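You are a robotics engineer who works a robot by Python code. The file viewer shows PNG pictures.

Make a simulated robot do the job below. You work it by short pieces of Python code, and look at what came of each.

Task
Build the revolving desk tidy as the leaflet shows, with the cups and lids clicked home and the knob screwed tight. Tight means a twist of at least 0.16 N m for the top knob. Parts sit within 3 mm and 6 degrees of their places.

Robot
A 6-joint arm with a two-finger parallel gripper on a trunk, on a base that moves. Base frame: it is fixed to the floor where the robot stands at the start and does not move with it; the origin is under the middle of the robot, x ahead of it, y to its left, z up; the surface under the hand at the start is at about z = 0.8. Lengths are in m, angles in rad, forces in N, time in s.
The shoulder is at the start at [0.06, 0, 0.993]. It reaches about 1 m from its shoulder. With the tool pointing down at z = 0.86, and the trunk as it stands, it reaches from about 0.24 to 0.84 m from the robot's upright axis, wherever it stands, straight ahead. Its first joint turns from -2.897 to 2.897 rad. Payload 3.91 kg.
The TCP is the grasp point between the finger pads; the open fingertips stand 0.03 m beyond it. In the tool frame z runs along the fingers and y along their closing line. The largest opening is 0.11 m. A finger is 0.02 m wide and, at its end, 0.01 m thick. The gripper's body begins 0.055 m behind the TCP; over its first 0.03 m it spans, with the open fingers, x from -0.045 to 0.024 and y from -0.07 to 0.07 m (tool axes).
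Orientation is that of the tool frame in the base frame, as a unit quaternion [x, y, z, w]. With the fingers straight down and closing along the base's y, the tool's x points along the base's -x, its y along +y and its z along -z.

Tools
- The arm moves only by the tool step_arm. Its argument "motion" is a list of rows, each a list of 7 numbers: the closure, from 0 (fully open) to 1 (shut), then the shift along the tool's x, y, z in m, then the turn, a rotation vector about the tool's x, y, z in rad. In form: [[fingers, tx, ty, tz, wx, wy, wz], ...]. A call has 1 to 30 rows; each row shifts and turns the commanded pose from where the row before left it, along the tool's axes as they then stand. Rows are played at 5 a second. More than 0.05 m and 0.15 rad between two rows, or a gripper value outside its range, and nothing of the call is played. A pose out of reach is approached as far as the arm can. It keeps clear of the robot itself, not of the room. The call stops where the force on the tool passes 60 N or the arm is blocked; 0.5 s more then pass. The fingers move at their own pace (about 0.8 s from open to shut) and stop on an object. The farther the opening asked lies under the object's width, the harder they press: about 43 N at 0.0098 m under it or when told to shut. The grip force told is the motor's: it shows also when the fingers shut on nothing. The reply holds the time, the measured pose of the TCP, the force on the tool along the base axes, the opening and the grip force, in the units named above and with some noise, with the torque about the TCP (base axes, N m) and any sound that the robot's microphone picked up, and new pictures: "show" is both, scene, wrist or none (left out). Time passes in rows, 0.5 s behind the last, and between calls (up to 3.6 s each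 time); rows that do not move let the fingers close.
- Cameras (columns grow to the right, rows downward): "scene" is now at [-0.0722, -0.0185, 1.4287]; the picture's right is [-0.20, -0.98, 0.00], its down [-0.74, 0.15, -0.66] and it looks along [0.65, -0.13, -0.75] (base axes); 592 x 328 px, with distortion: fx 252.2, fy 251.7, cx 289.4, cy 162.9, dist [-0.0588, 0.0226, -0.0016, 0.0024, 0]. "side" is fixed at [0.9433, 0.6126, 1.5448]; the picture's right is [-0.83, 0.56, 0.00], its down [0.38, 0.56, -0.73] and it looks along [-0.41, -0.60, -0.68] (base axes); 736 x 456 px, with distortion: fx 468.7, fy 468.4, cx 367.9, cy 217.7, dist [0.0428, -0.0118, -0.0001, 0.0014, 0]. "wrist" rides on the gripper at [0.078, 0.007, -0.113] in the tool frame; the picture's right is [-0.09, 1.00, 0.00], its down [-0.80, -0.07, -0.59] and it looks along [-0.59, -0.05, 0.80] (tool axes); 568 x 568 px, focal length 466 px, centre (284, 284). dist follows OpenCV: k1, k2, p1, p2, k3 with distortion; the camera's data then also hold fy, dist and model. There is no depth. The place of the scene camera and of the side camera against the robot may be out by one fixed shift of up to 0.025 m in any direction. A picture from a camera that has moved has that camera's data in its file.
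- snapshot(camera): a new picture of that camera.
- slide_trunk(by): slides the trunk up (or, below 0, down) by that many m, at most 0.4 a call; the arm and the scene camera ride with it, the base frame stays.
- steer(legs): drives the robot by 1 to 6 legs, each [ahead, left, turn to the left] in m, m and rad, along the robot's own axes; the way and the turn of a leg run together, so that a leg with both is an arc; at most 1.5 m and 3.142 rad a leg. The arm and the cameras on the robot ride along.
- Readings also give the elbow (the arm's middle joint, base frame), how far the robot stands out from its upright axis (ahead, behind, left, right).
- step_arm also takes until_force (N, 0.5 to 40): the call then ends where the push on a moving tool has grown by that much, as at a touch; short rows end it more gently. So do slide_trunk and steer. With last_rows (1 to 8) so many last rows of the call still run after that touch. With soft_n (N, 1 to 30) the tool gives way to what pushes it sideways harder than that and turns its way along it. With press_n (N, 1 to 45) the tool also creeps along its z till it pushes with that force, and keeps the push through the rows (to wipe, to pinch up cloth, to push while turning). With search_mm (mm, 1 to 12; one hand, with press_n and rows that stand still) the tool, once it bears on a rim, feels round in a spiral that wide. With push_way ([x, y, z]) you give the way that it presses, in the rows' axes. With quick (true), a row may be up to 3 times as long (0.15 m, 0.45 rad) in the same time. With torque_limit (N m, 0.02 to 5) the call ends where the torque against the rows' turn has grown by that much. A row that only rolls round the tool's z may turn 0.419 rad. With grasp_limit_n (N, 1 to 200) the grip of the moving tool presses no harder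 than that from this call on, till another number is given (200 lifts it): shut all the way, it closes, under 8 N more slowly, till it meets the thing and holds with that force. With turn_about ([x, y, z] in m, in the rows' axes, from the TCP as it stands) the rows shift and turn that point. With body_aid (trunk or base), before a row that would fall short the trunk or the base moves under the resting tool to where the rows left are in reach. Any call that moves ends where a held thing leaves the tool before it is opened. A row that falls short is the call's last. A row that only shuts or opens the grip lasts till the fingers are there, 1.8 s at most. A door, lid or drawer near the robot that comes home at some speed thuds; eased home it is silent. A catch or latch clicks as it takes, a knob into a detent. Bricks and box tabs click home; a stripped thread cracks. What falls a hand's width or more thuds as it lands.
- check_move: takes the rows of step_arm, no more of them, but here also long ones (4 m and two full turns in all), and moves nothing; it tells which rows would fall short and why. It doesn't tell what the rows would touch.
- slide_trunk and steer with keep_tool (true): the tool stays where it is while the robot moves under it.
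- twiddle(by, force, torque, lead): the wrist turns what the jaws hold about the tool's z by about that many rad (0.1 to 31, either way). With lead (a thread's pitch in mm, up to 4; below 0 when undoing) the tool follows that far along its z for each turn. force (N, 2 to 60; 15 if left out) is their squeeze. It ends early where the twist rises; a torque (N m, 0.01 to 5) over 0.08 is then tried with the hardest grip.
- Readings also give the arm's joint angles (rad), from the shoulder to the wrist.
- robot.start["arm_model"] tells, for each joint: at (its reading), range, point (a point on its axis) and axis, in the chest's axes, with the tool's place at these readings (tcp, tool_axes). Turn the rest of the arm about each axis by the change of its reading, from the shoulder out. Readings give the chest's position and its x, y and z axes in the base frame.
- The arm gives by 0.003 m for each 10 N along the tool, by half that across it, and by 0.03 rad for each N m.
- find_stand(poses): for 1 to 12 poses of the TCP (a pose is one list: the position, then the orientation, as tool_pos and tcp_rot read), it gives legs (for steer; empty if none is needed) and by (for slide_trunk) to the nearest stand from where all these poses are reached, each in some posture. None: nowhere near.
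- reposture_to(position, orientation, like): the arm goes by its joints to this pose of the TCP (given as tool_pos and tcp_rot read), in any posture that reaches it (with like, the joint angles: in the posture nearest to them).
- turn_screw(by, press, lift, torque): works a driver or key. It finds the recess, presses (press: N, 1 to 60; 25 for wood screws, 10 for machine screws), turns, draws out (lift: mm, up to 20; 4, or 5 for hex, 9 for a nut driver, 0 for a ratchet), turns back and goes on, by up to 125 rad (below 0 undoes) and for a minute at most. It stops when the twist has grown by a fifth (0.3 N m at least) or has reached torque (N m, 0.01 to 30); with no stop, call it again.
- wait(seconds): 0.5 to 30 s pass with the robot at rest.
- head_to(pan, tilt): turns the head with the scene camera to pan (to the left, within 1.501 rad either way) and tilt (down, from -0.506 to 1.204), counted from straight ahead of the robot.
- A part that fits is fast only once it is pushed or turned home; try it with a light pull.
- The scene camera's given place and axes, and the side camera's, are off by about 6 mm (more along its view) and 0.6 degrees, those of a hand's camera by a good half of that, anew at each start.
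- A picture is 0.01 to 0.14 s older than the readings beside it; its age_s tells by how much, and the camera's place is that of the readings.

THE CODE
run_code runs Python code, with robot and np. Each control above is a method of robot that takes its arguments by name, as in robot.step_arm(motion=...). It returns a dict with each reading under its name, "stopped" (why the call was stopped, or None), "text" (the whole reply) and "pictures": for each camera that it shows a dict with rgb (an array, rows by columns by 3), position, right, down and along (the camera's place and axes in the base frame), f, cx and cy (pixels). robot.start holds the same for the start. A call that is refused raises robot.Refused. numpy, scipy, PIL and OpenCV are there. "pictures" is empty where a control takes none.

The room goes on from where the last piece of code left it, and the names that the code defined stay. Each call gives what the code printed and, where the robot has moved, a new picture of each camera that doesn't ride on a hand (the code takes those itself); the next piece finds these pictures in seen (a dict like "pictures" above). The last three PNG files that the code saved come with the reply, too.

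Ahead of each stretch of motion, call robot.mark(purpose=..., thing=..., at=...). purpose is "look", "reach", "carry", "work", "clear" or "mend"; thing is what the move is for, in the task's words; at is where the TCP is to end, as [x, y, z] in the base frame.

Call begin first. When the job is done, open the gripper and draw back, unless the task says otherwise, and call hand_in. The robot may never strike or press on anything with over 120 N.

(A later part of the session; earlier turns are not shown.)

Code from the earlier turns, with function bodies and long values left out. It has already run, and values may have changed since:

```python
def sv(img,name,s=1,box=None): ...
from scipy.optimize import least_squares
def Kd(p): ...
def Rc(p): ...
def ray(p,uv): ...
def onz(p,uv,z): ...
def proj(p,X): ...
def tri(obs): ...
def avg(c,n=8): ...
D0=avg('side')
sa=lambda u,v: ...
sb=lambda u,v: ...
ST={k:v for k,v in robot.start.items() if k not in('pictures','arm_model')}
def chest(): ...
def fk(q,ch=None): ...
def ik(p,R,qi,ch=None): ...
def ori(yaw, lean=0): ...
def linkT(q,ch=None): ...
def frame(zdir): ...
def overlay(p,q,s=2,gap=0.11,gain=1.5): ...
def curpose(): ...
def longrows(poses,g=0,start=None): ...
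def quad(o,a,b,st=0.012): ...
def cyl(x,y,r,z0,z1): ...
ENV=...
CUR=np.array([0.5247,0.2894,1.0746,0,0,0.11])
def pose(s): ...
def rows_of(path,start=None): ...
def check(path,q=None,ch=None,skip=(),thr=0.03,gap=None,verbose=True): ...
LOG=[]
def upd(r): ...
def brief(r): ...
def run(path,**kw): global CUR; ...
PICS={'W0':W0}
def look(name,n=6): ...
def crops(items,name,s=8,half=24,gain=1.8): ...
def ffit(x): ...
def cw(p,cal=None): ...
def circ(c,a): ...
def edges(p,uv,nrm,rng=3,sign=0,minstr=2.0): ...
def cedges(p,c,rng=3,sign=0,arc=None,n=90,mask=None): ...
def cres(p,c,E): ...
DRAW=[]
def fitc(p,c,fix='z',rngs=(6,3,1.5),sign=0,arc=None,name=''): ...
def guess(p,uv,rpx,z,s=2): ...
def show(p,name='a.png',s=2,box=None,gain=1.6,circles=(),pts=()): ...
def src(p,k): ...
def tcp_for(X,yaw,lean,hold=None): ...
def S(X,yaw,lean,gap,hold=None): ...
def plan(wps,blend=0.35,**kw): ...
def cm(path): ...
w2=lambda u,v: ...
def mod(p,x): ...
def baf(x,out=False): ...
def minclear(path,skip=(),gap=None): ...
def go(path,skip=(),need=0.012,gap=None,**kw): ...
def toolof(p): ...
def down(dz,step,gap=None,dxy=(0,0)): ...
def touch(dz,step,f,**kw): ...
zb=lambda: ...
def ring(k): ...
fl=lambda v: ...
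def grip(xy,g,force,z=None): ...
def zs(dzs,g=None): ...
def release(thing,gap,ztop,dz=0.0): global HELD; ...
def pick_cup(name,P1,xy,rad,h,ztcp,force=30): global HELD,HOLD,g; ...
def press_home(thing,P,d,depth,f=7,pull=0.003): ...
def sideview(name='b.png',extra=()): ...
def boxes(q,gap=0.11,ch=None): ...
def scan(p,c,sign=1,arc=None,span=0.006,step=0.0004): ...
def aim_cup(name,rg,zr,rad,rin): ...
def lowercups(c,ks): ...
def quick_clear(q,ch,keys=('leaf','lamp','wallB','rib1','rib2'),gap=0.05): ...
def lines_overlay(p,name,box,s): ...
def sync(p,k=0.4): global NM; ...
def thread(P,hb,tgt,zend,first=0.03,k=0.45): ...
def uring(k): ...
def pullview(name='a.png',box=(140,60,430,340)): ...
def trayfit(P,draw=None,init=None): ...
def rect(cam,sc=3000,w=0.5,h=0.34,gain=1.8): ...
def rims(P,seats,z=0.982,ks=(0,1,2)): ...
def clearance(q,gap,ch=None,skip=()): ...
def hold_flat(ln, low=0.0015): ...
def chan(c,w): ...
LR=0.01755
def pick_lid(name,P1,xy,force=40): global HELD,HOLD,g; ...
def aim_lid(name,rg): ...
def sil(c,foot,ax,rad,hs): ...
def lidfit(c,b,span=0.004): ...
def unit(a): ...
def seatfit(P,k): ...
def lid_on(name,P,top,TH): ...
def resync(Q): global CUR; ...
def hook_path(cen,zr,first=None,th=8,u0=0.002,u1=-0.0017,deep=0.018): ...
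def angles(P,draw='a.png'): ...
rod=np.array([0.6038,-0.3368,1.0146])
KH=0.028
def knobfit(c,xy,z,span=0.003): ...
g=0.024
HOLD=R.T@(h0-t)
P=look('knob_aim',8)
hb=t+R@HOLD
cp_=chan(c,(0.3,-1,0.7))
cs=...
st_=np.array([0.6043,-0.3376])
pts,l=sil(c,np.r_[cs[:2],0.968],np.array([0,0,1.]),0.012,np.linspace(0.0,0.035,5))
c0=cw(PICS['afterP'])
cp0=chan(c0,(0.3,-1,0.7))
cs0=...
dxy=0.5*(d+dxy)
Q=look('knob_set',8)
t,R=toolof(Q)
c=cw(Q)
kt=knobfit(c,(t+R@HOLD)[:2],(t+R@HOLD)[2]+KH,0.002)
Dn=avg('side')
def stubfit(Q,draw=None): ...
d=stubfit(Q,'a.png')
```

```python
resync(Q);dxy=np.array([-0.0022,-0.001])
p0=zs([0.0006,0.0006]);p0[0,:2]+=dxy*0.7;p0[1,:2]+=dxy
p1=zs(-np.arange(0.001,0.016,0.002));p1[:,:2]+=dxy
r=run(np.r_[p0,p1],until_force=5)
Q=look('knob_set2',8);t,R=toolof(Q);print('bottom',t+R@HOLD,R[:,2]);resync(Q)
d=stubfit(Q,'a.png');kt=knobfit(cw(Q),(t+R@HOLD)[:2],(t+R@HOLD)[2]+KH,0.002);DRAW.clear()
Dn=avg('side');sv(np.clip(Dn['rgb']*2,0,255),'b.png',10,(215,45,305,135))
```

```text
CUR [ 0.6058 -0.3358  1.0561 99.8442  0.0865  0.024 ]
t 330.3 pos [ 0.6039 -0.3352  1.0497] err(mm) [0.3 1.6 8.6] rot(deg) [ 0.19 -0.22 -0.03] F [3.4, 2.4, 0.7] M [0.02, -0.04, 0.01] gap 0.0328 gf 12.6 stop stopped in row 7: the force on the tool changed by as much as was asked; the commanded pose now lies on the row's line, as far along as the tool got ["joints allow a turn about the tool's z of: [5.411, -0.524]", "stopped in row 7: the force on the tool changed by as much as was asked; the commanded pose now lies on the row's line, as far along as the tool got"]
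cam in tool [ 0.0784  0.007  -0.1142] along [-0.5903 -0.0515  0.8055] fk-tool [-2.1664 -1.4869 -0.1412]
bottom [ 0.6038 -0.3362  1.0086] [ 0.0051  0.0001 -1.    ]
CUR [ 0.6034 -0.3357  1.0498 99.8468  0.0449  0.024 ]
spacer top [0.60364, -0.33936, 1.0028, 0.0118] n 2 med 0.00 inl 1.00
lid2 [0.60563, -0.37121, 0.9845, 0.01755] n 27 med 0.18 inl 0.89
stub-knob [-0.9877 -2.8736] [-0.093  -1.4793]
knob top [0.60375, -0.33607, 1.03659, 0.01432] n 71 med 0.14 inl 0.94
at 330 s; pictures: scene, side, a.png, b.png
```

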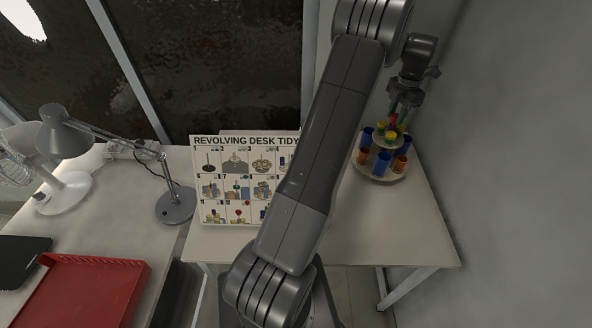

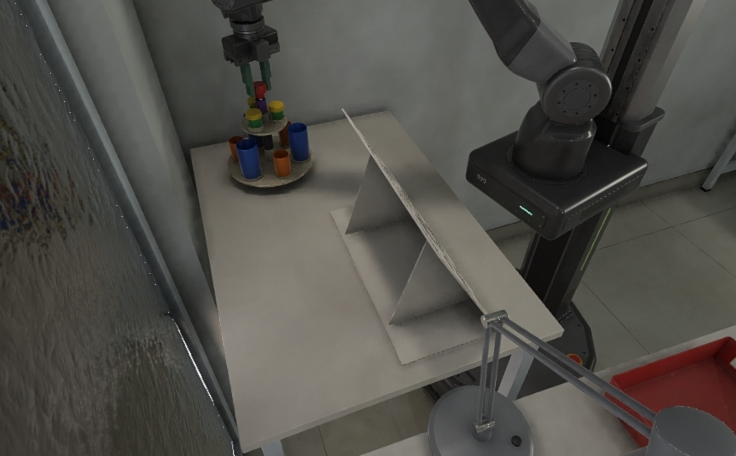

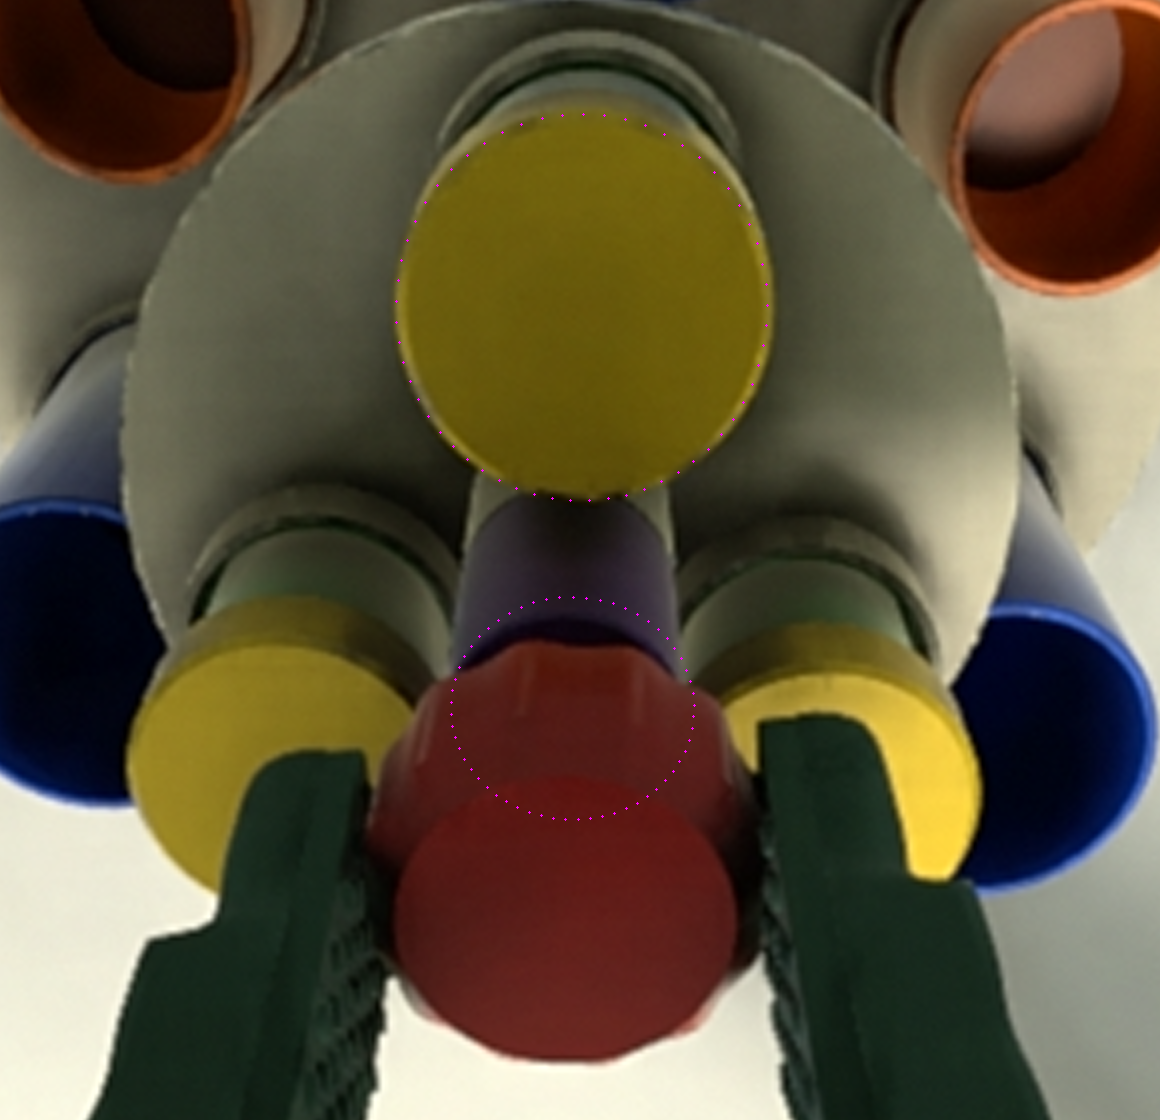

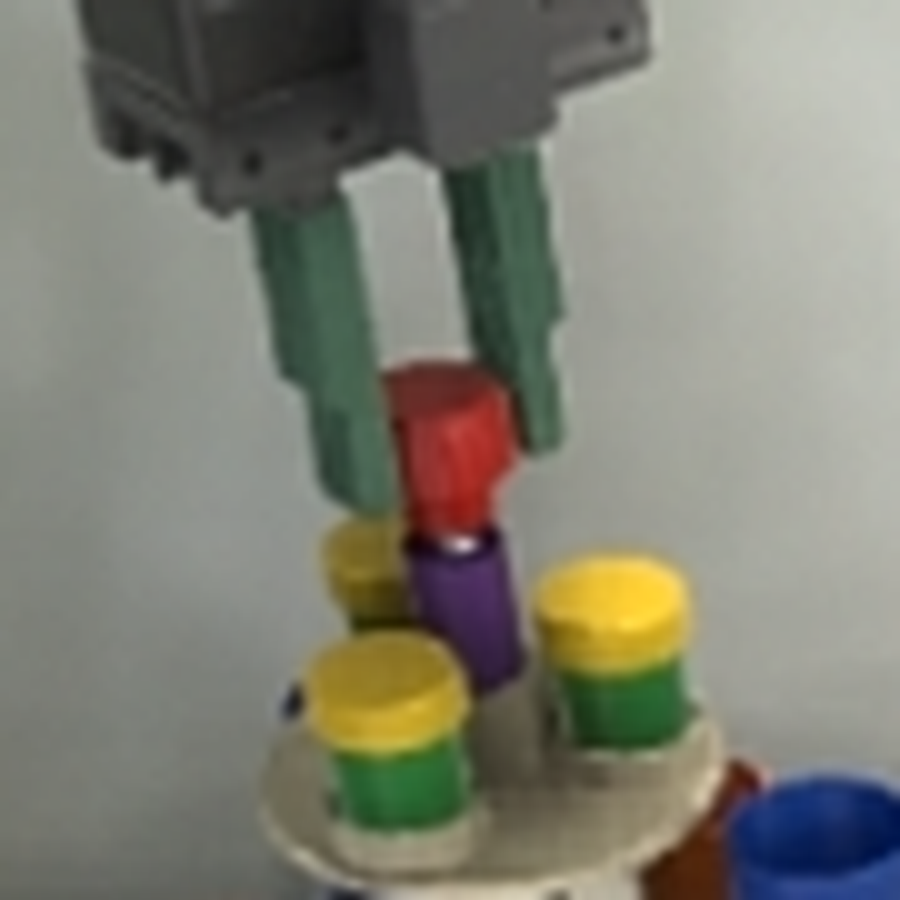

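```python
robot.mark(purpose='work',thing='red knob',at=fl(S((*rod[:2],1.003),CUR[3],0,g)))
def roll(ang,step,first=None,**kw):
    global CUR
    row0=rows_of([CUR+np.r_[first,0,0,0]]) if first is not None else []
    cl_=rows_of([CUR])[0][0];n=int(np.ceil(abs(ang)/step))+1
    w=np.ones(n);w[0]=w[-1]=0.5;w*=ang/w.sum()
    r=robot.step_arm(motion=list(row0)+[[cl_,0,0,0,0,0,float(a)] for a in w],**kw);upd(r)
    y0=CUR[3]-np.degrees(ang);Q=look('roll',6);resync(Q)
    CUR[3]=-np.degrees(ST['joint angles'][6]+ST['joint angles'][0])+((CUR[3]+np.degrees(ST['joint angles'][6]+ST['joint angles'][0])+180)%360-180)
    brief(r);t,R=toolof(Q);print('yaw',CUR[3],'of',y0,'bottom',t+R@HOLD,R[:,2]);return r,Q
r,Q=roll(5.2,0.25,first=[0.0005,0,-0.0005],press_n=3,torque_limit=0.09,grasp_limit_n=11)
PICS['turn1']=Q;show(cw(Q),'a.png',s=2,gain=2)
Dn=avg('side');sv(np.clip(Dn['rgb']*2,0,255),'b.png',10,(215,45,305,135))
```

```text
cam in tool [ 0.0783  0.0066 -0.1141] along [-0.5937 -0.0526  0.803 ] fk-tool [-1.1525  0.2473 -0.5643]
CUR [  0.6023  -0.3369   1.0484 162.0684   0.1613   0.024 ]
t 335.3 pos [ 0.6025 -0.3372  1.0483] err(mm) [ 0.2 -0.3 -0.1] rot(deg) [-0.19  0.08 -0.01] F [0.1, 1.1, 3.9] M [-0.02, -0.03, 0.04] gap 0.0328 gf 12.7 stop None ["joints allow a turn about the tool's z of: [0.175, -5.585]"]
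yaw -197.9316171391908 of -198.09125263662847 bottom [ 0.6029 -0.3371  1.0071] [ 0.0019 -0.0034 -1.    ]
at 335 s; pictures: scene, side, a.png, b.png
```

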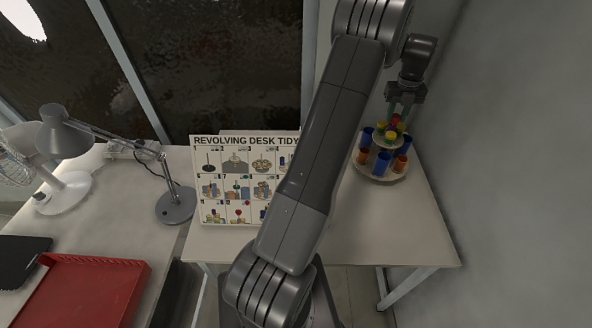

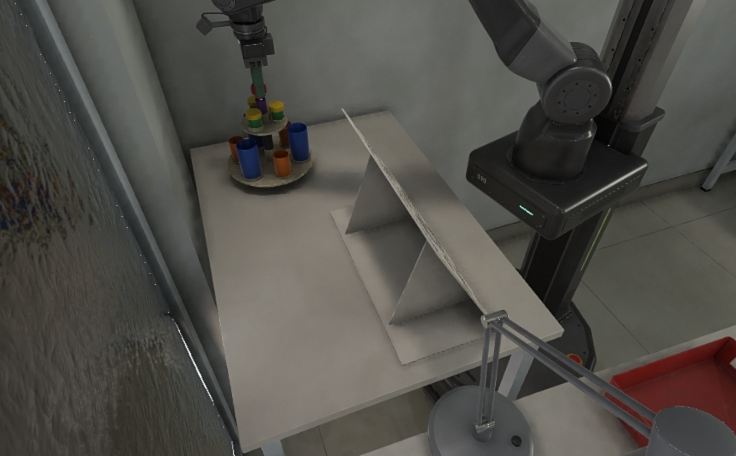

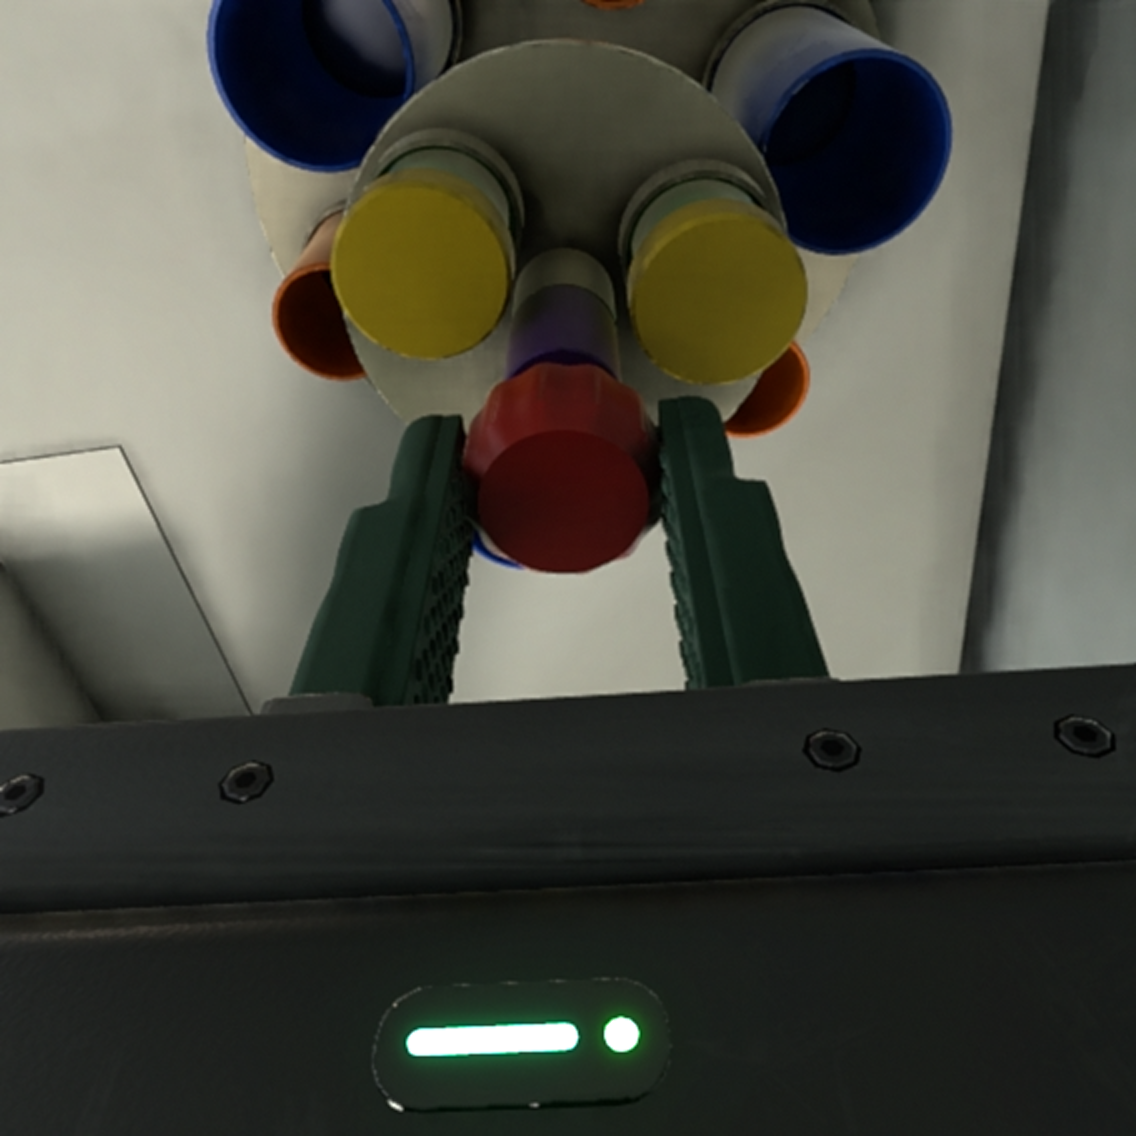

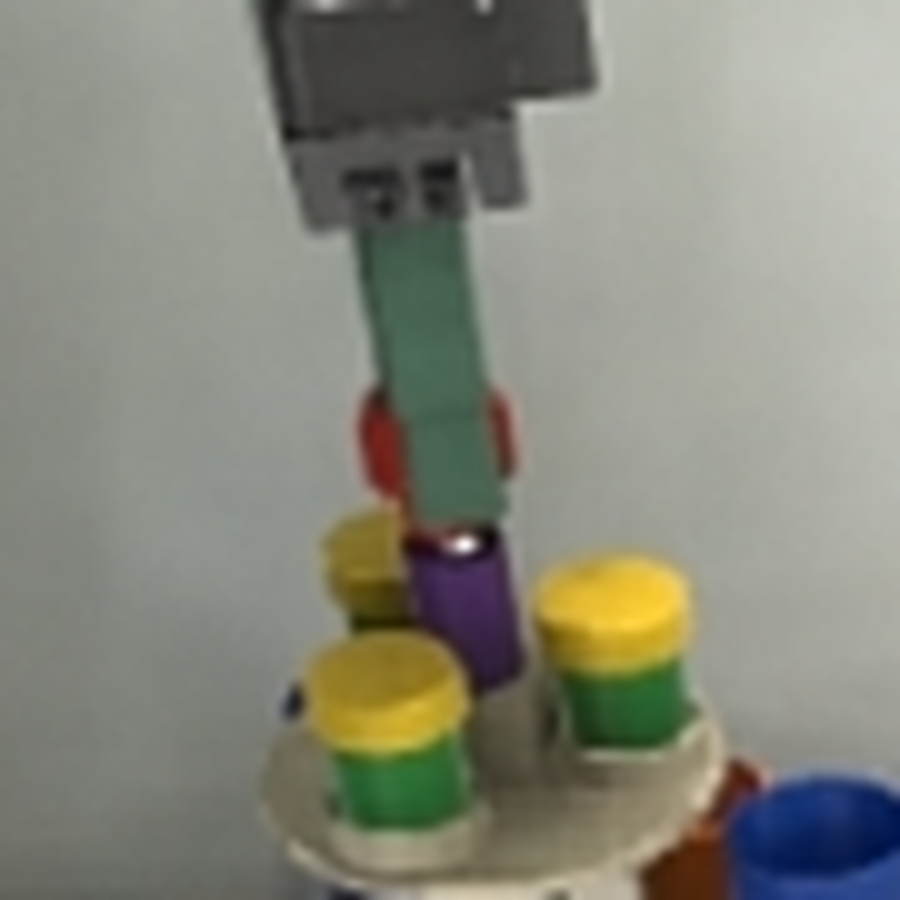

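```python
r=robot.twiddle(by=31,force=12,torque=0.22,lead=1.25);upd(r);print(r['text'])
Q=look('turn2',8);resync(Q);t,R=toolof(Q);print('bottom if held',t+R@HOLD)
angles(Q,'a.png')
Dn=avg('side');sv(np.clip(Dn['rgb']*2,0,255),'b.png',10,(215,45,305,135))
```

```text
clock: 400.9
tool_pos: [0.6045, -0.3359, 1.0427]
tcp_rot: [0.039, 0.999, -0.002, 0.005]
ft_force: [0.4, -0.5, -0.3]
mean force: [-0.72, -0.05, 0.16]
moment: [-0.01, -0.01, -0.01]
finger_gap: 0.0506
gripper_force: 0.0
joint angles: [0.73, 0.939, 0.0, 0.944, 0.005, 1.248, -0.653]
elbow: [0.4007, -0.0647, 1.4079]
trunk travel left (down, up): [-0.528, 0.012]
robot x, y, heading: [0.0963, 0.1423, -0.002]
stands out: [0.596, 0.28, 0.28, 0.538]
chest position: [0.104, 0.1428, 1.1124]
chest axes: [[1.0, 0.0001, -0.0013], [-0.0001, 1.0, 0.0016], [0.0013, -0.0016, 1.0]]
head pan, tilt: [-0.204, 0.85]
fingers rolled: 19.618
strokes: 10
stopped: the twist at the wrist rose to the torque asked for
cam in tool [ 0.0789  0.0065 -0.1138] along [-0.5932 -0.0507  0.8035] fk-tool [-2.2942 -1.2028 -0.7213]
CUR [ 0.6037 -0.3363  1.0426 -4.5177 -0.5776  0.024 ]
bottom if held [ 0.6036 -0.3365  1.0014]
cup0 [0.66619, -0.29918, 0.921, 0.02221] n 18 med 0.22 inl 0.83
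cup1 [0.60466, -0.25909, 0.891, 0.01745] n 39 med 0.19 inl 0.92
cup4 [0.60234, -0.41299, 0.921, 0.02267] n 51 med 0.13 inl 0.92
cup5 [0.66642, -0.38295, 0.891, 0.01557] n 18 med 0.20 inl 1.00
lid0 [0.63225, -0.31838, 0.9845, 0.01755] n 16 med 0.06 inl 1.00
lid1 [0.57435, -0.32056, 0.9845, 0.01755] n 36 med 0.17 inl 0.97
lid2 [0.60503, -0.37037, 0.9845, 0.01755] n 14 med 0.18 inl 0.79
[0, 1, 2] [ 0.6039 -0.3364 32.0508] [ 0.5  0.  -0.6  0.1  0.1 -0.1]
at 401 s; pictures: scene, side, a.png, b.png
```

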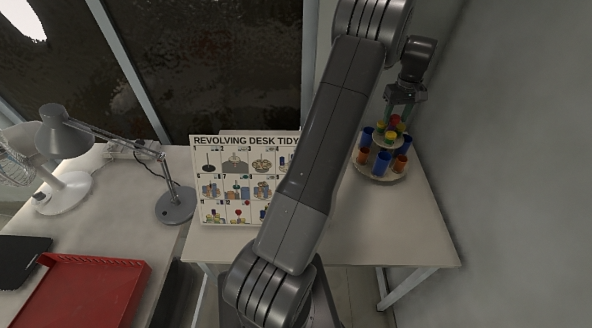

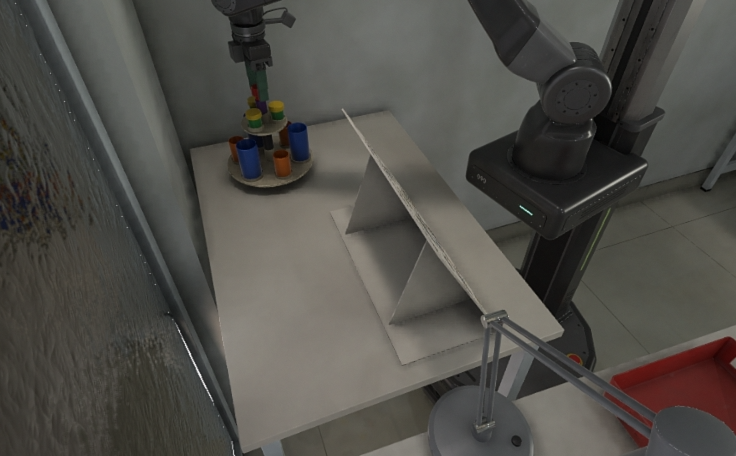

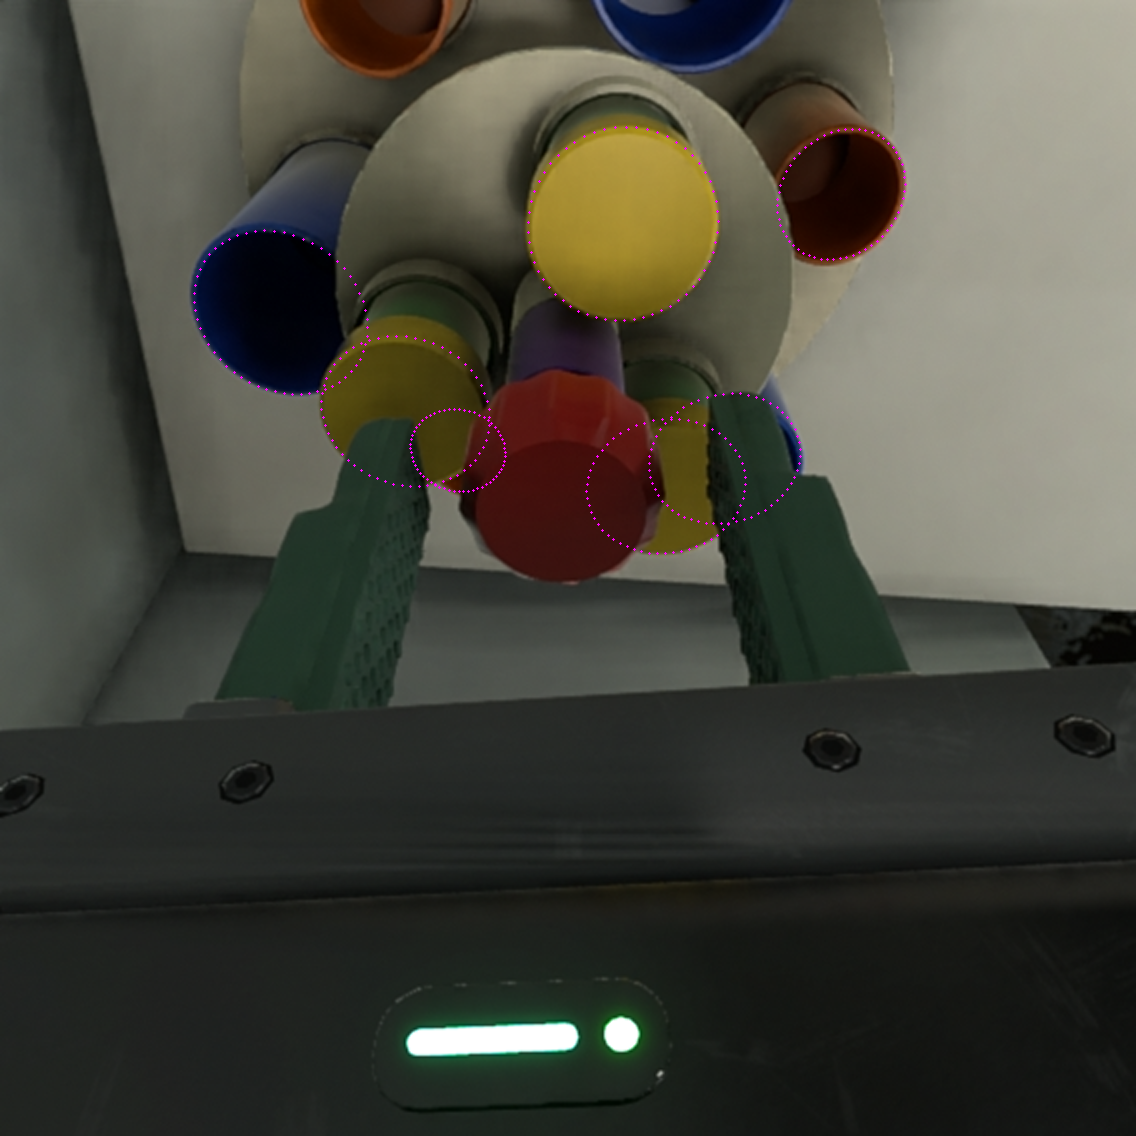

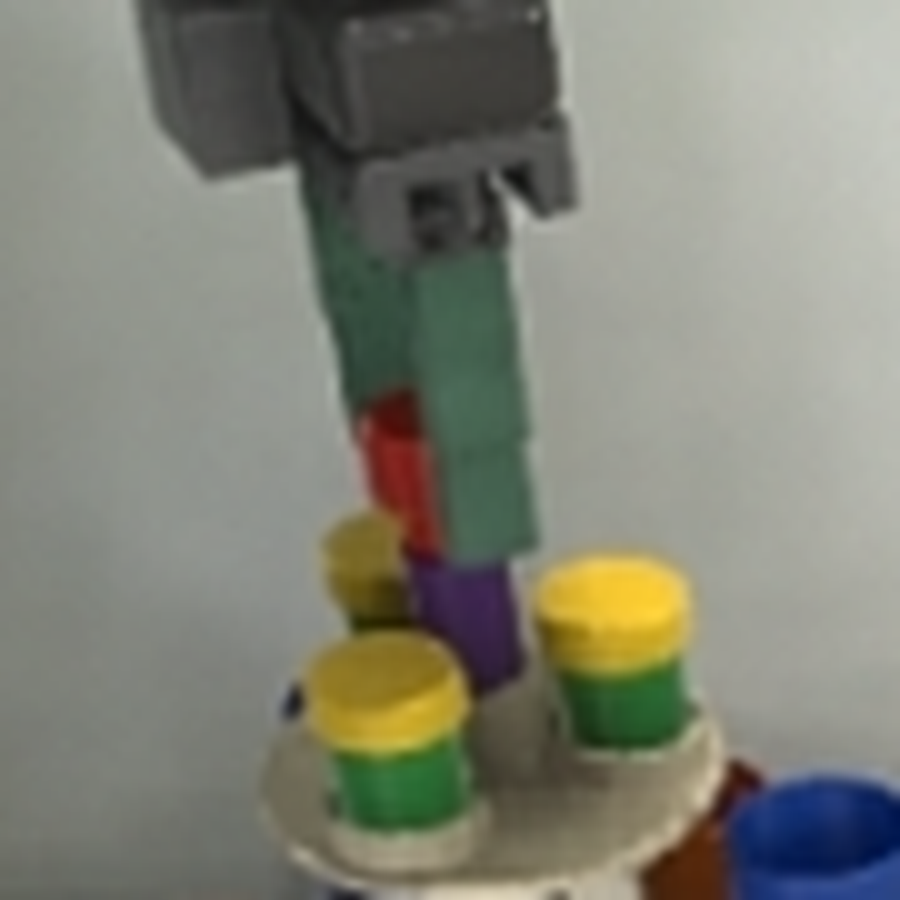

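```python
HELD=None;CUR[5]=0.0506
ENV['knob']=np.r_[cyl(*rod[:2],0.018,1.014,1.032)]
c=cw(Q);ck=chan(c,(1,-1,0));k1,E1=fitc(ck,scan(ck,[*rod[:2],1.031,0.0143],sign=0,span=0.003),rngs=(2,1),sign=0,name='knob');DRAW.clear();V1=(ck,E1)
e1=CUR.copy();e1[2]=1.11;e1[5]=0.07
e2=np.array([0.52,-0.325,1.16,CUR[3],0,0.08])
path=plan([e1,e2],blend=[(0.45,0.5)],v=0.04)
robot.mark(purpose='clear',thing='red knob',at=fl(e2))
r=go(path,need=0.005)
F=look('final',8);angles(F,'a.png')
Dn=avg('side');sv(np.clip(Dn['rgb']*2,0,255),'b.png',9,(215,70,330,200))
Sn=avg('scene');sv(np.clip(Sn['rgb']*2,0,255),'c.png',11,(340,105,425,195))
```

```text
knob [0.6045, -0.33697, 1.031, 0.01412] n 67 med 0.20 inl 0.91
rows 6 ikerr 0.0000 limit margin [2.06 1.13 0.86 2.86 0.6  2.27] maxdq [0.03 0.07 0.06 0.   0.06 0.03] min|q5| 1.28
 qend [ 0.81  0.69  0.    1.04 -0.    1.4  -0.73]  near: [(('f2', 'knob'), (0.009, 0)), (('f1', 'knob'), (0.01, 0)), (('F1', 'knob'), (0.023, 0)), (('F2', 'knob'), (0.023, 0)), (('f1', 'rod'), (0.025, 0)), (('f2', 'rod'), (0.025, 0)), (('f2', 'sp'), (0.027, 0)), (('f1', 'sp'), (0.028, 0))]
every row is in reach
t 402.7 pos [ 0.5198 -0.3254  1.1595] err(mm) [-0.2 -0.4 -0.5] rot(deg) [-0.01 -0.23  0.16] F [-0.3, -0.3, -0.1] M [-0.01, -0.01, -0.03] gap 0.0795 gf 0.2 stop None ["joints allow a turn about the tool's z of: [3.665, -2.269]"]
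cam in tool [ 0.0791  0.0055 -0.1137] along [-0.5914 -0.0528  0.8047] fk-tool [-2.0956 -1.5971 -1.3483]
cup0 [0.67082, -0.29918, 0.921, 0.02182] n 49 med 0.11 inl 0.96
cup1 [0.60531, -0.26024, 0.891, 0.0171] n 88 med 0.08 inl 1.00
cup2 [0.53919, -0.29687, 0.921, 0.02282] n 56 med 0.20 inl 0.96
cup3 [0.5364, -0.37298, 0.891, 0.01698] n 86 med 0.09 inl 1.00
cup4 [0.60183, -0.41304, 0.921, 0.02234] n 63 med 0.23 inl 0.90
cup5 [0.65919, -0.3888, 0.891, 0.02264] n 17 med 0.09 inl 0.94
lid0 [0.63224, -0.31809, 0.9845, 0.01755] n 26 med 0.13 inl 0.96
lid1 [0.57432, -0.32062, 0.9845, 0.01755] n 40 med 0.07 inl 1.00
lid2 [0.60448, -0.37054, 0.9845, 0.01755] n 31 med 0.06 inl 1.00
[0, 1, 2, 3, 4] [ 0.6036 -0.3363 28.6908] [-1.  -0.9  0.  -0.6 -0.1 -0.2  1.   0.4  0.1  1.3]
[0, 1, 2] [ 0.6037 -0.3364 31.911 ] [ 0.4 -0.3 -0.7  0.3  0.3  0. ]
at 403 s; pictures: scene, side, a.png, b.png, c.png
```

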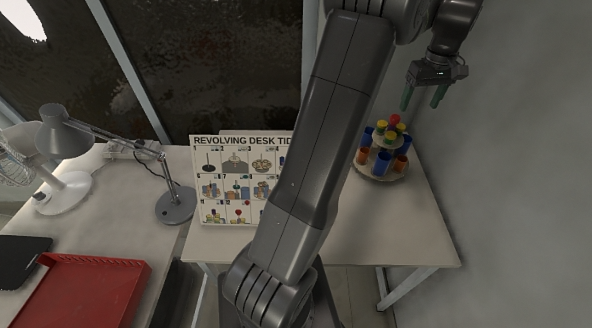

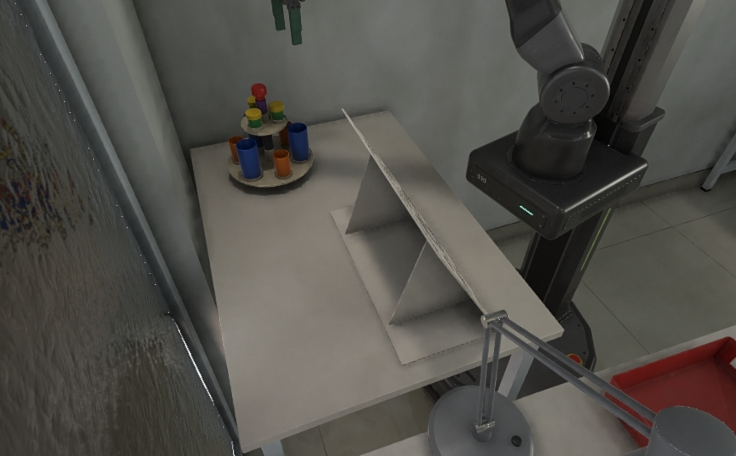

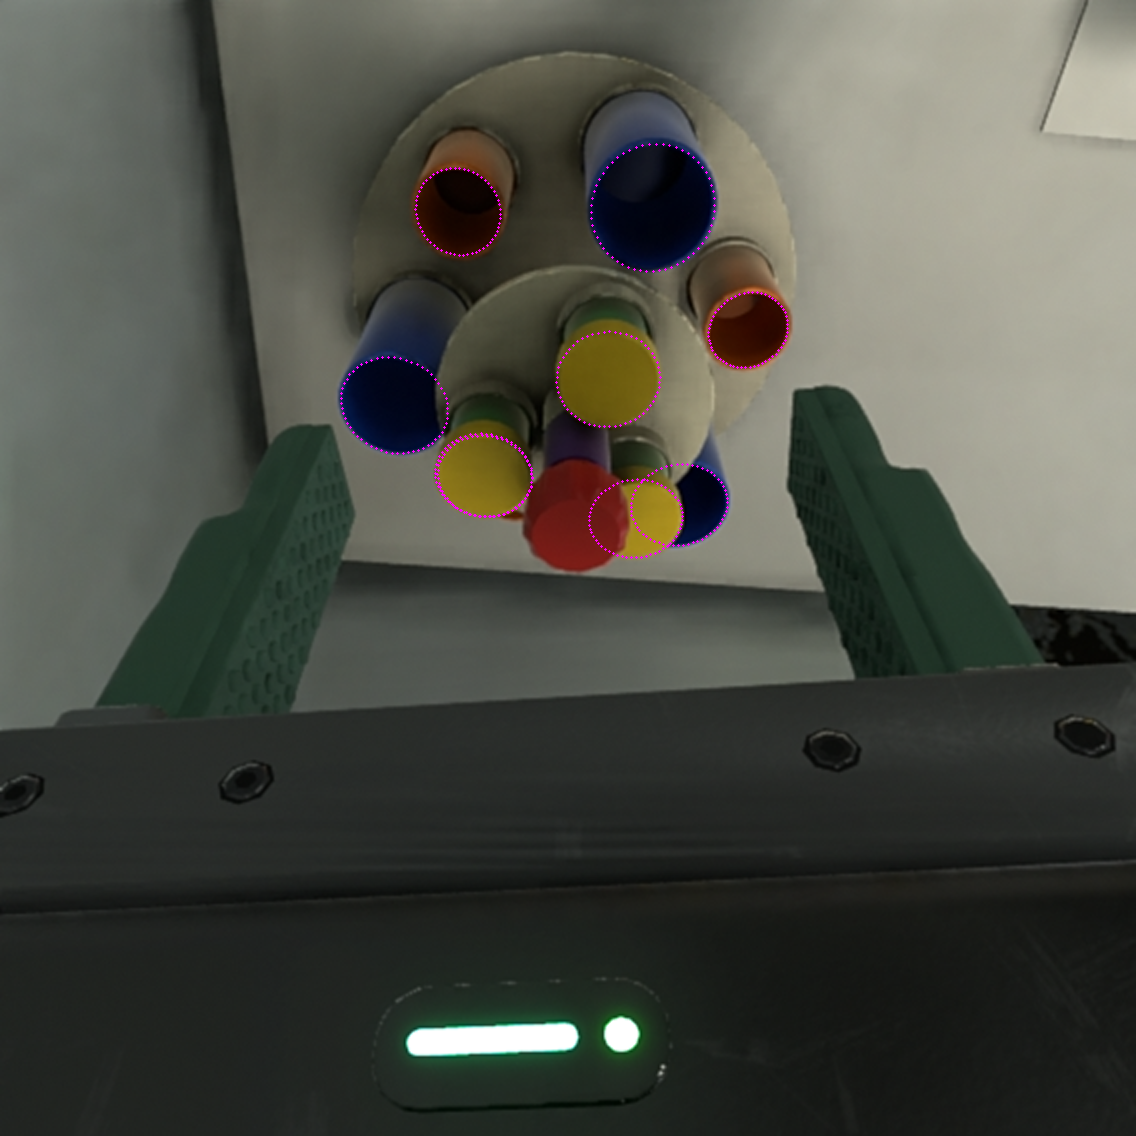

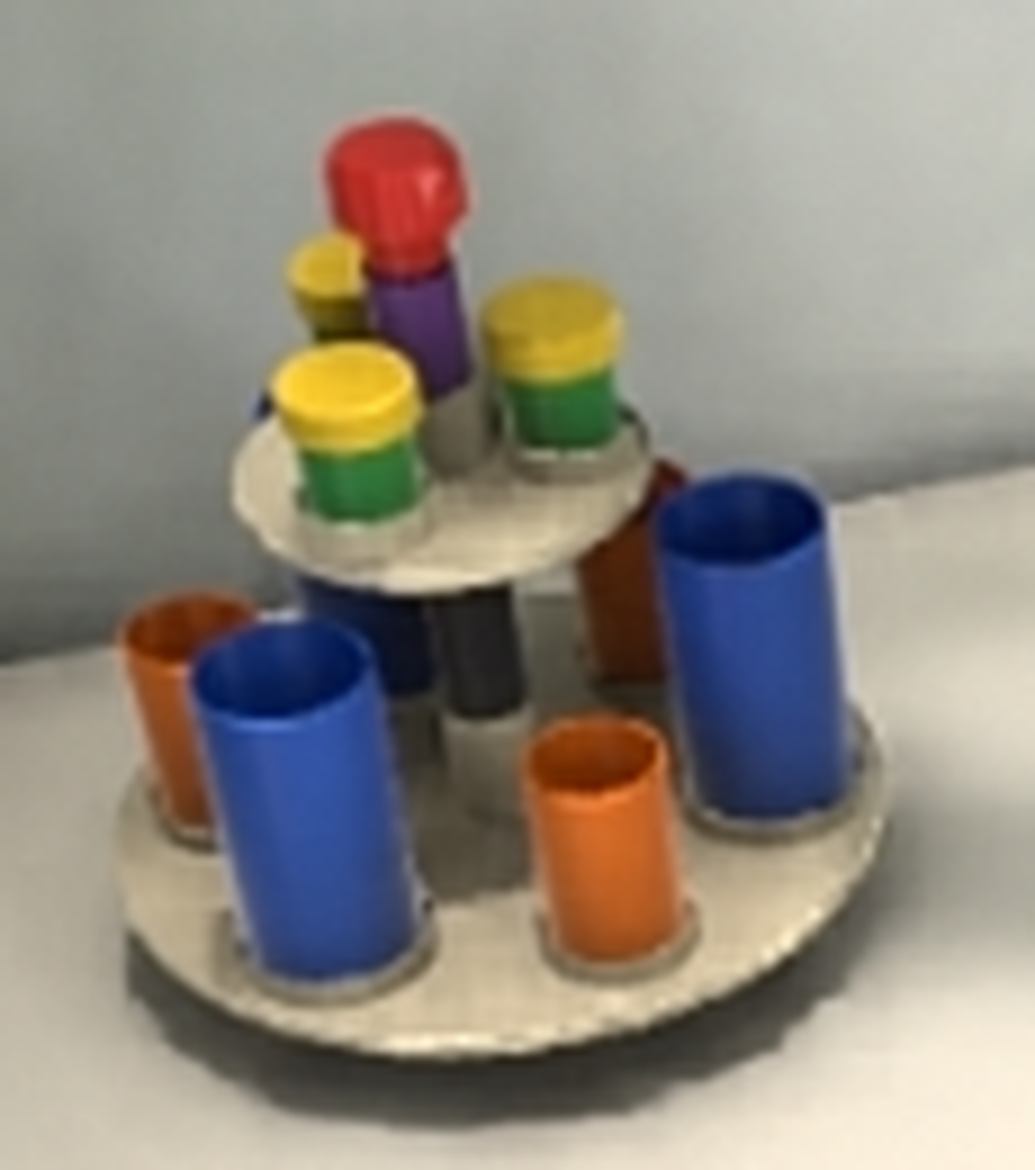

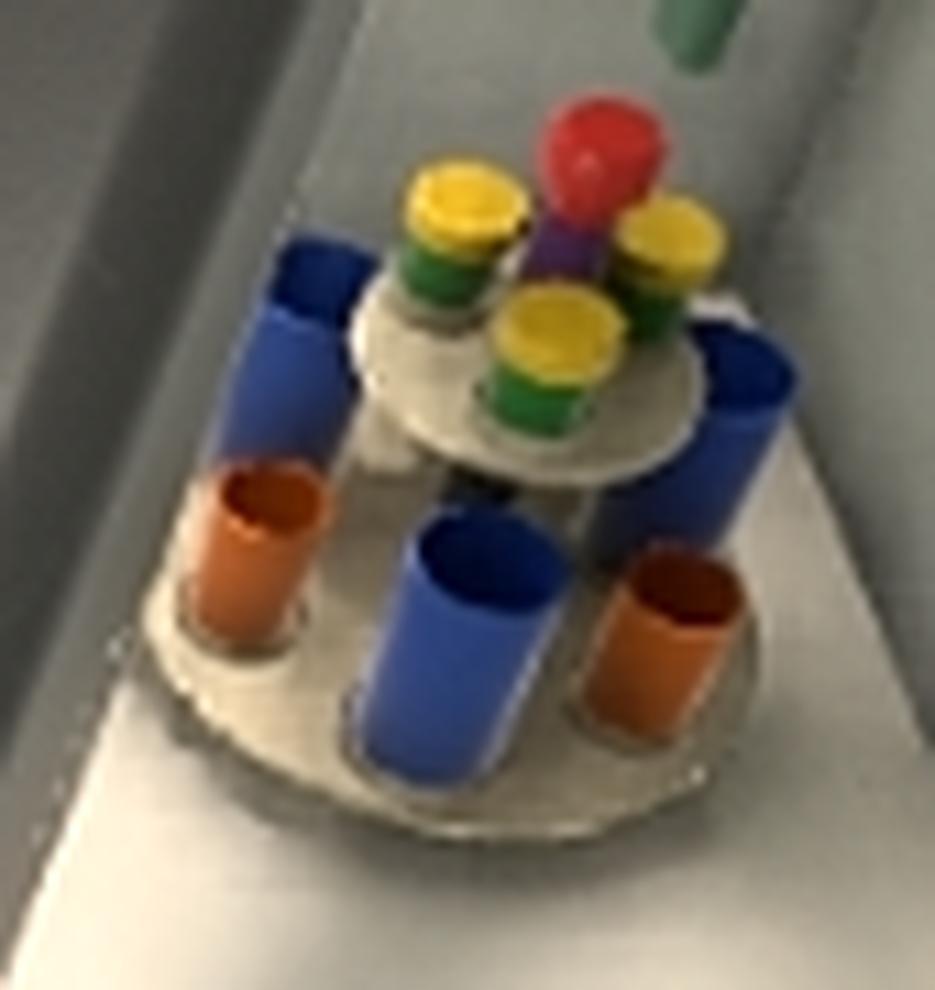

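```python
ck=chan(cw(F),(1,-1,0));k2,E2=fitc(ck,scan(ck,[*rod[:2],1.031,0.0143],sign=0,span=0.003),rngs=(2,1),sign=0,name='knob');DRAW.clear()
for c_,E_ in (V1,(ck,E2)):
    s=least_squares(lambda p:cres(c_,np.array([rod[0],p[0],p[1],p[2]]),E_),[rod[1],1.031,0.0143],x_scale=1e-3);print('knob y, top z, r',s.x,'bottom',s.x[1]-KH)
A=np.vstack([np.clip(D0['rgb']*1.5,0,255),np.clip(Dn['rgb']*1.5,0,255)]);sv(A,'a.png',1.5)
print([ (L_['clock'],L_['heard']) for L_ in LOG if 'heard' in L_])
```

```text
knob [0.60436, -0.33707, 1.031, 0.01407] n 56 med 0.16 inl 0.93
knob y, top z, r [-0.3369  1.0321  0.014 ] bottom 1.0040535016084857
knob y, top z, r [-0.337   1.0319  0.014 ] bottom 1.0038837424472122
[(56.1, 'snap'), (71.3, 'snap'), (90.8, 'snap'), (102.8, 'snap'), (116.9, 'snap'), (135.5, 'snap'), (264.8, 'snap'), (282.0, 'snap'), (295.8, 'snap')]
at 403 s; pictures: a.png
```

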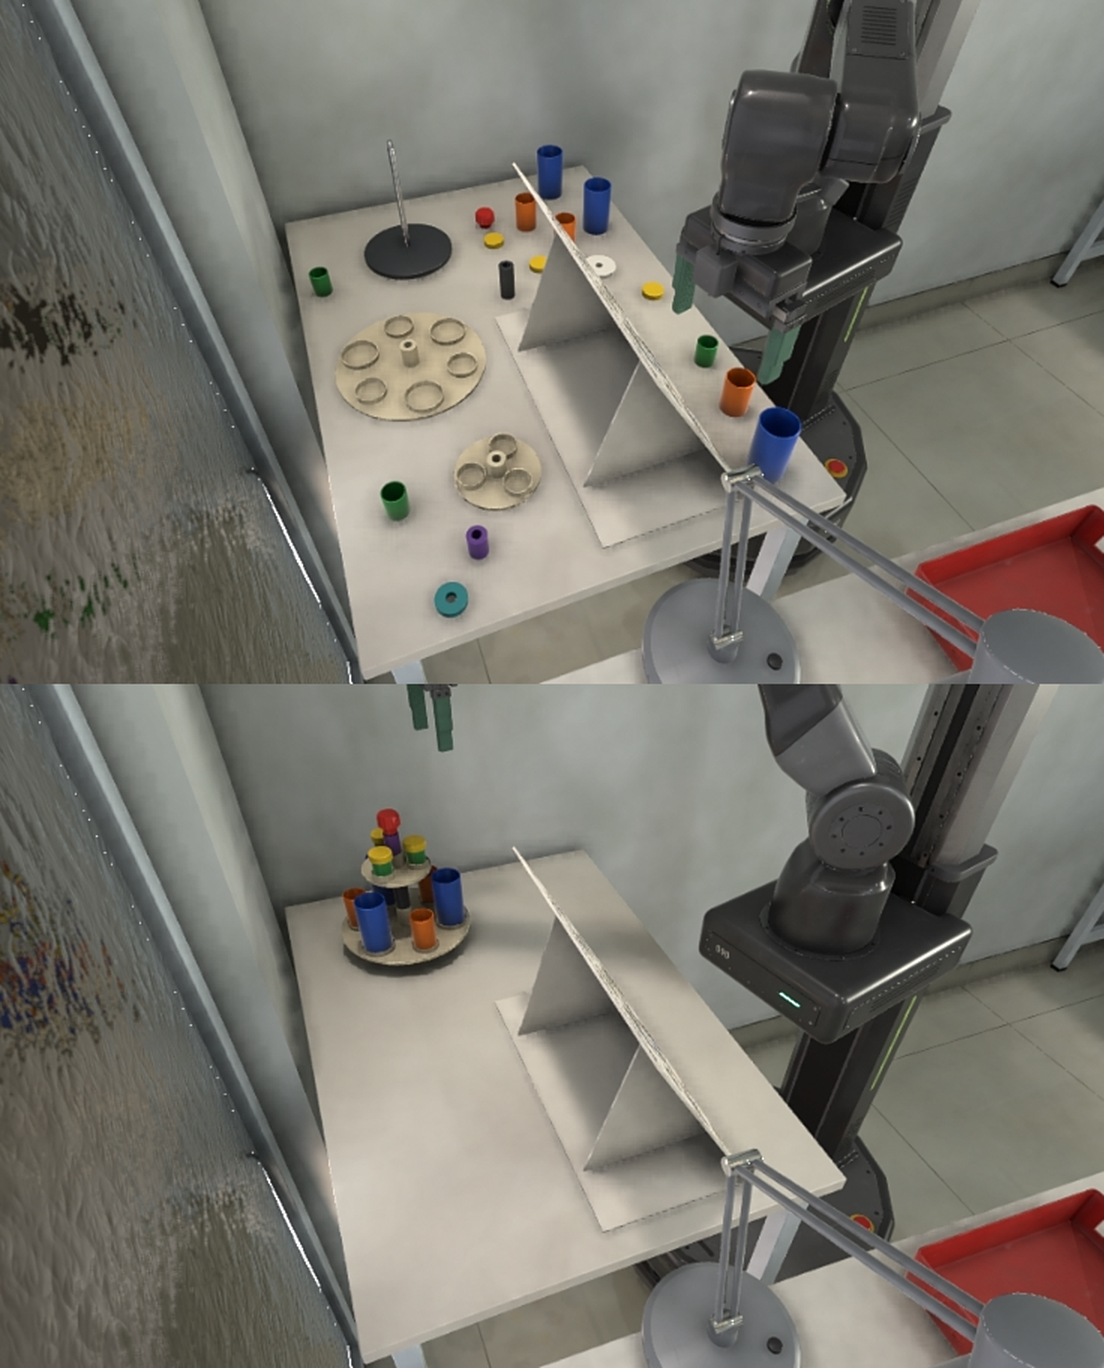

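Request:
hand_in()

```text
Handed in.
```

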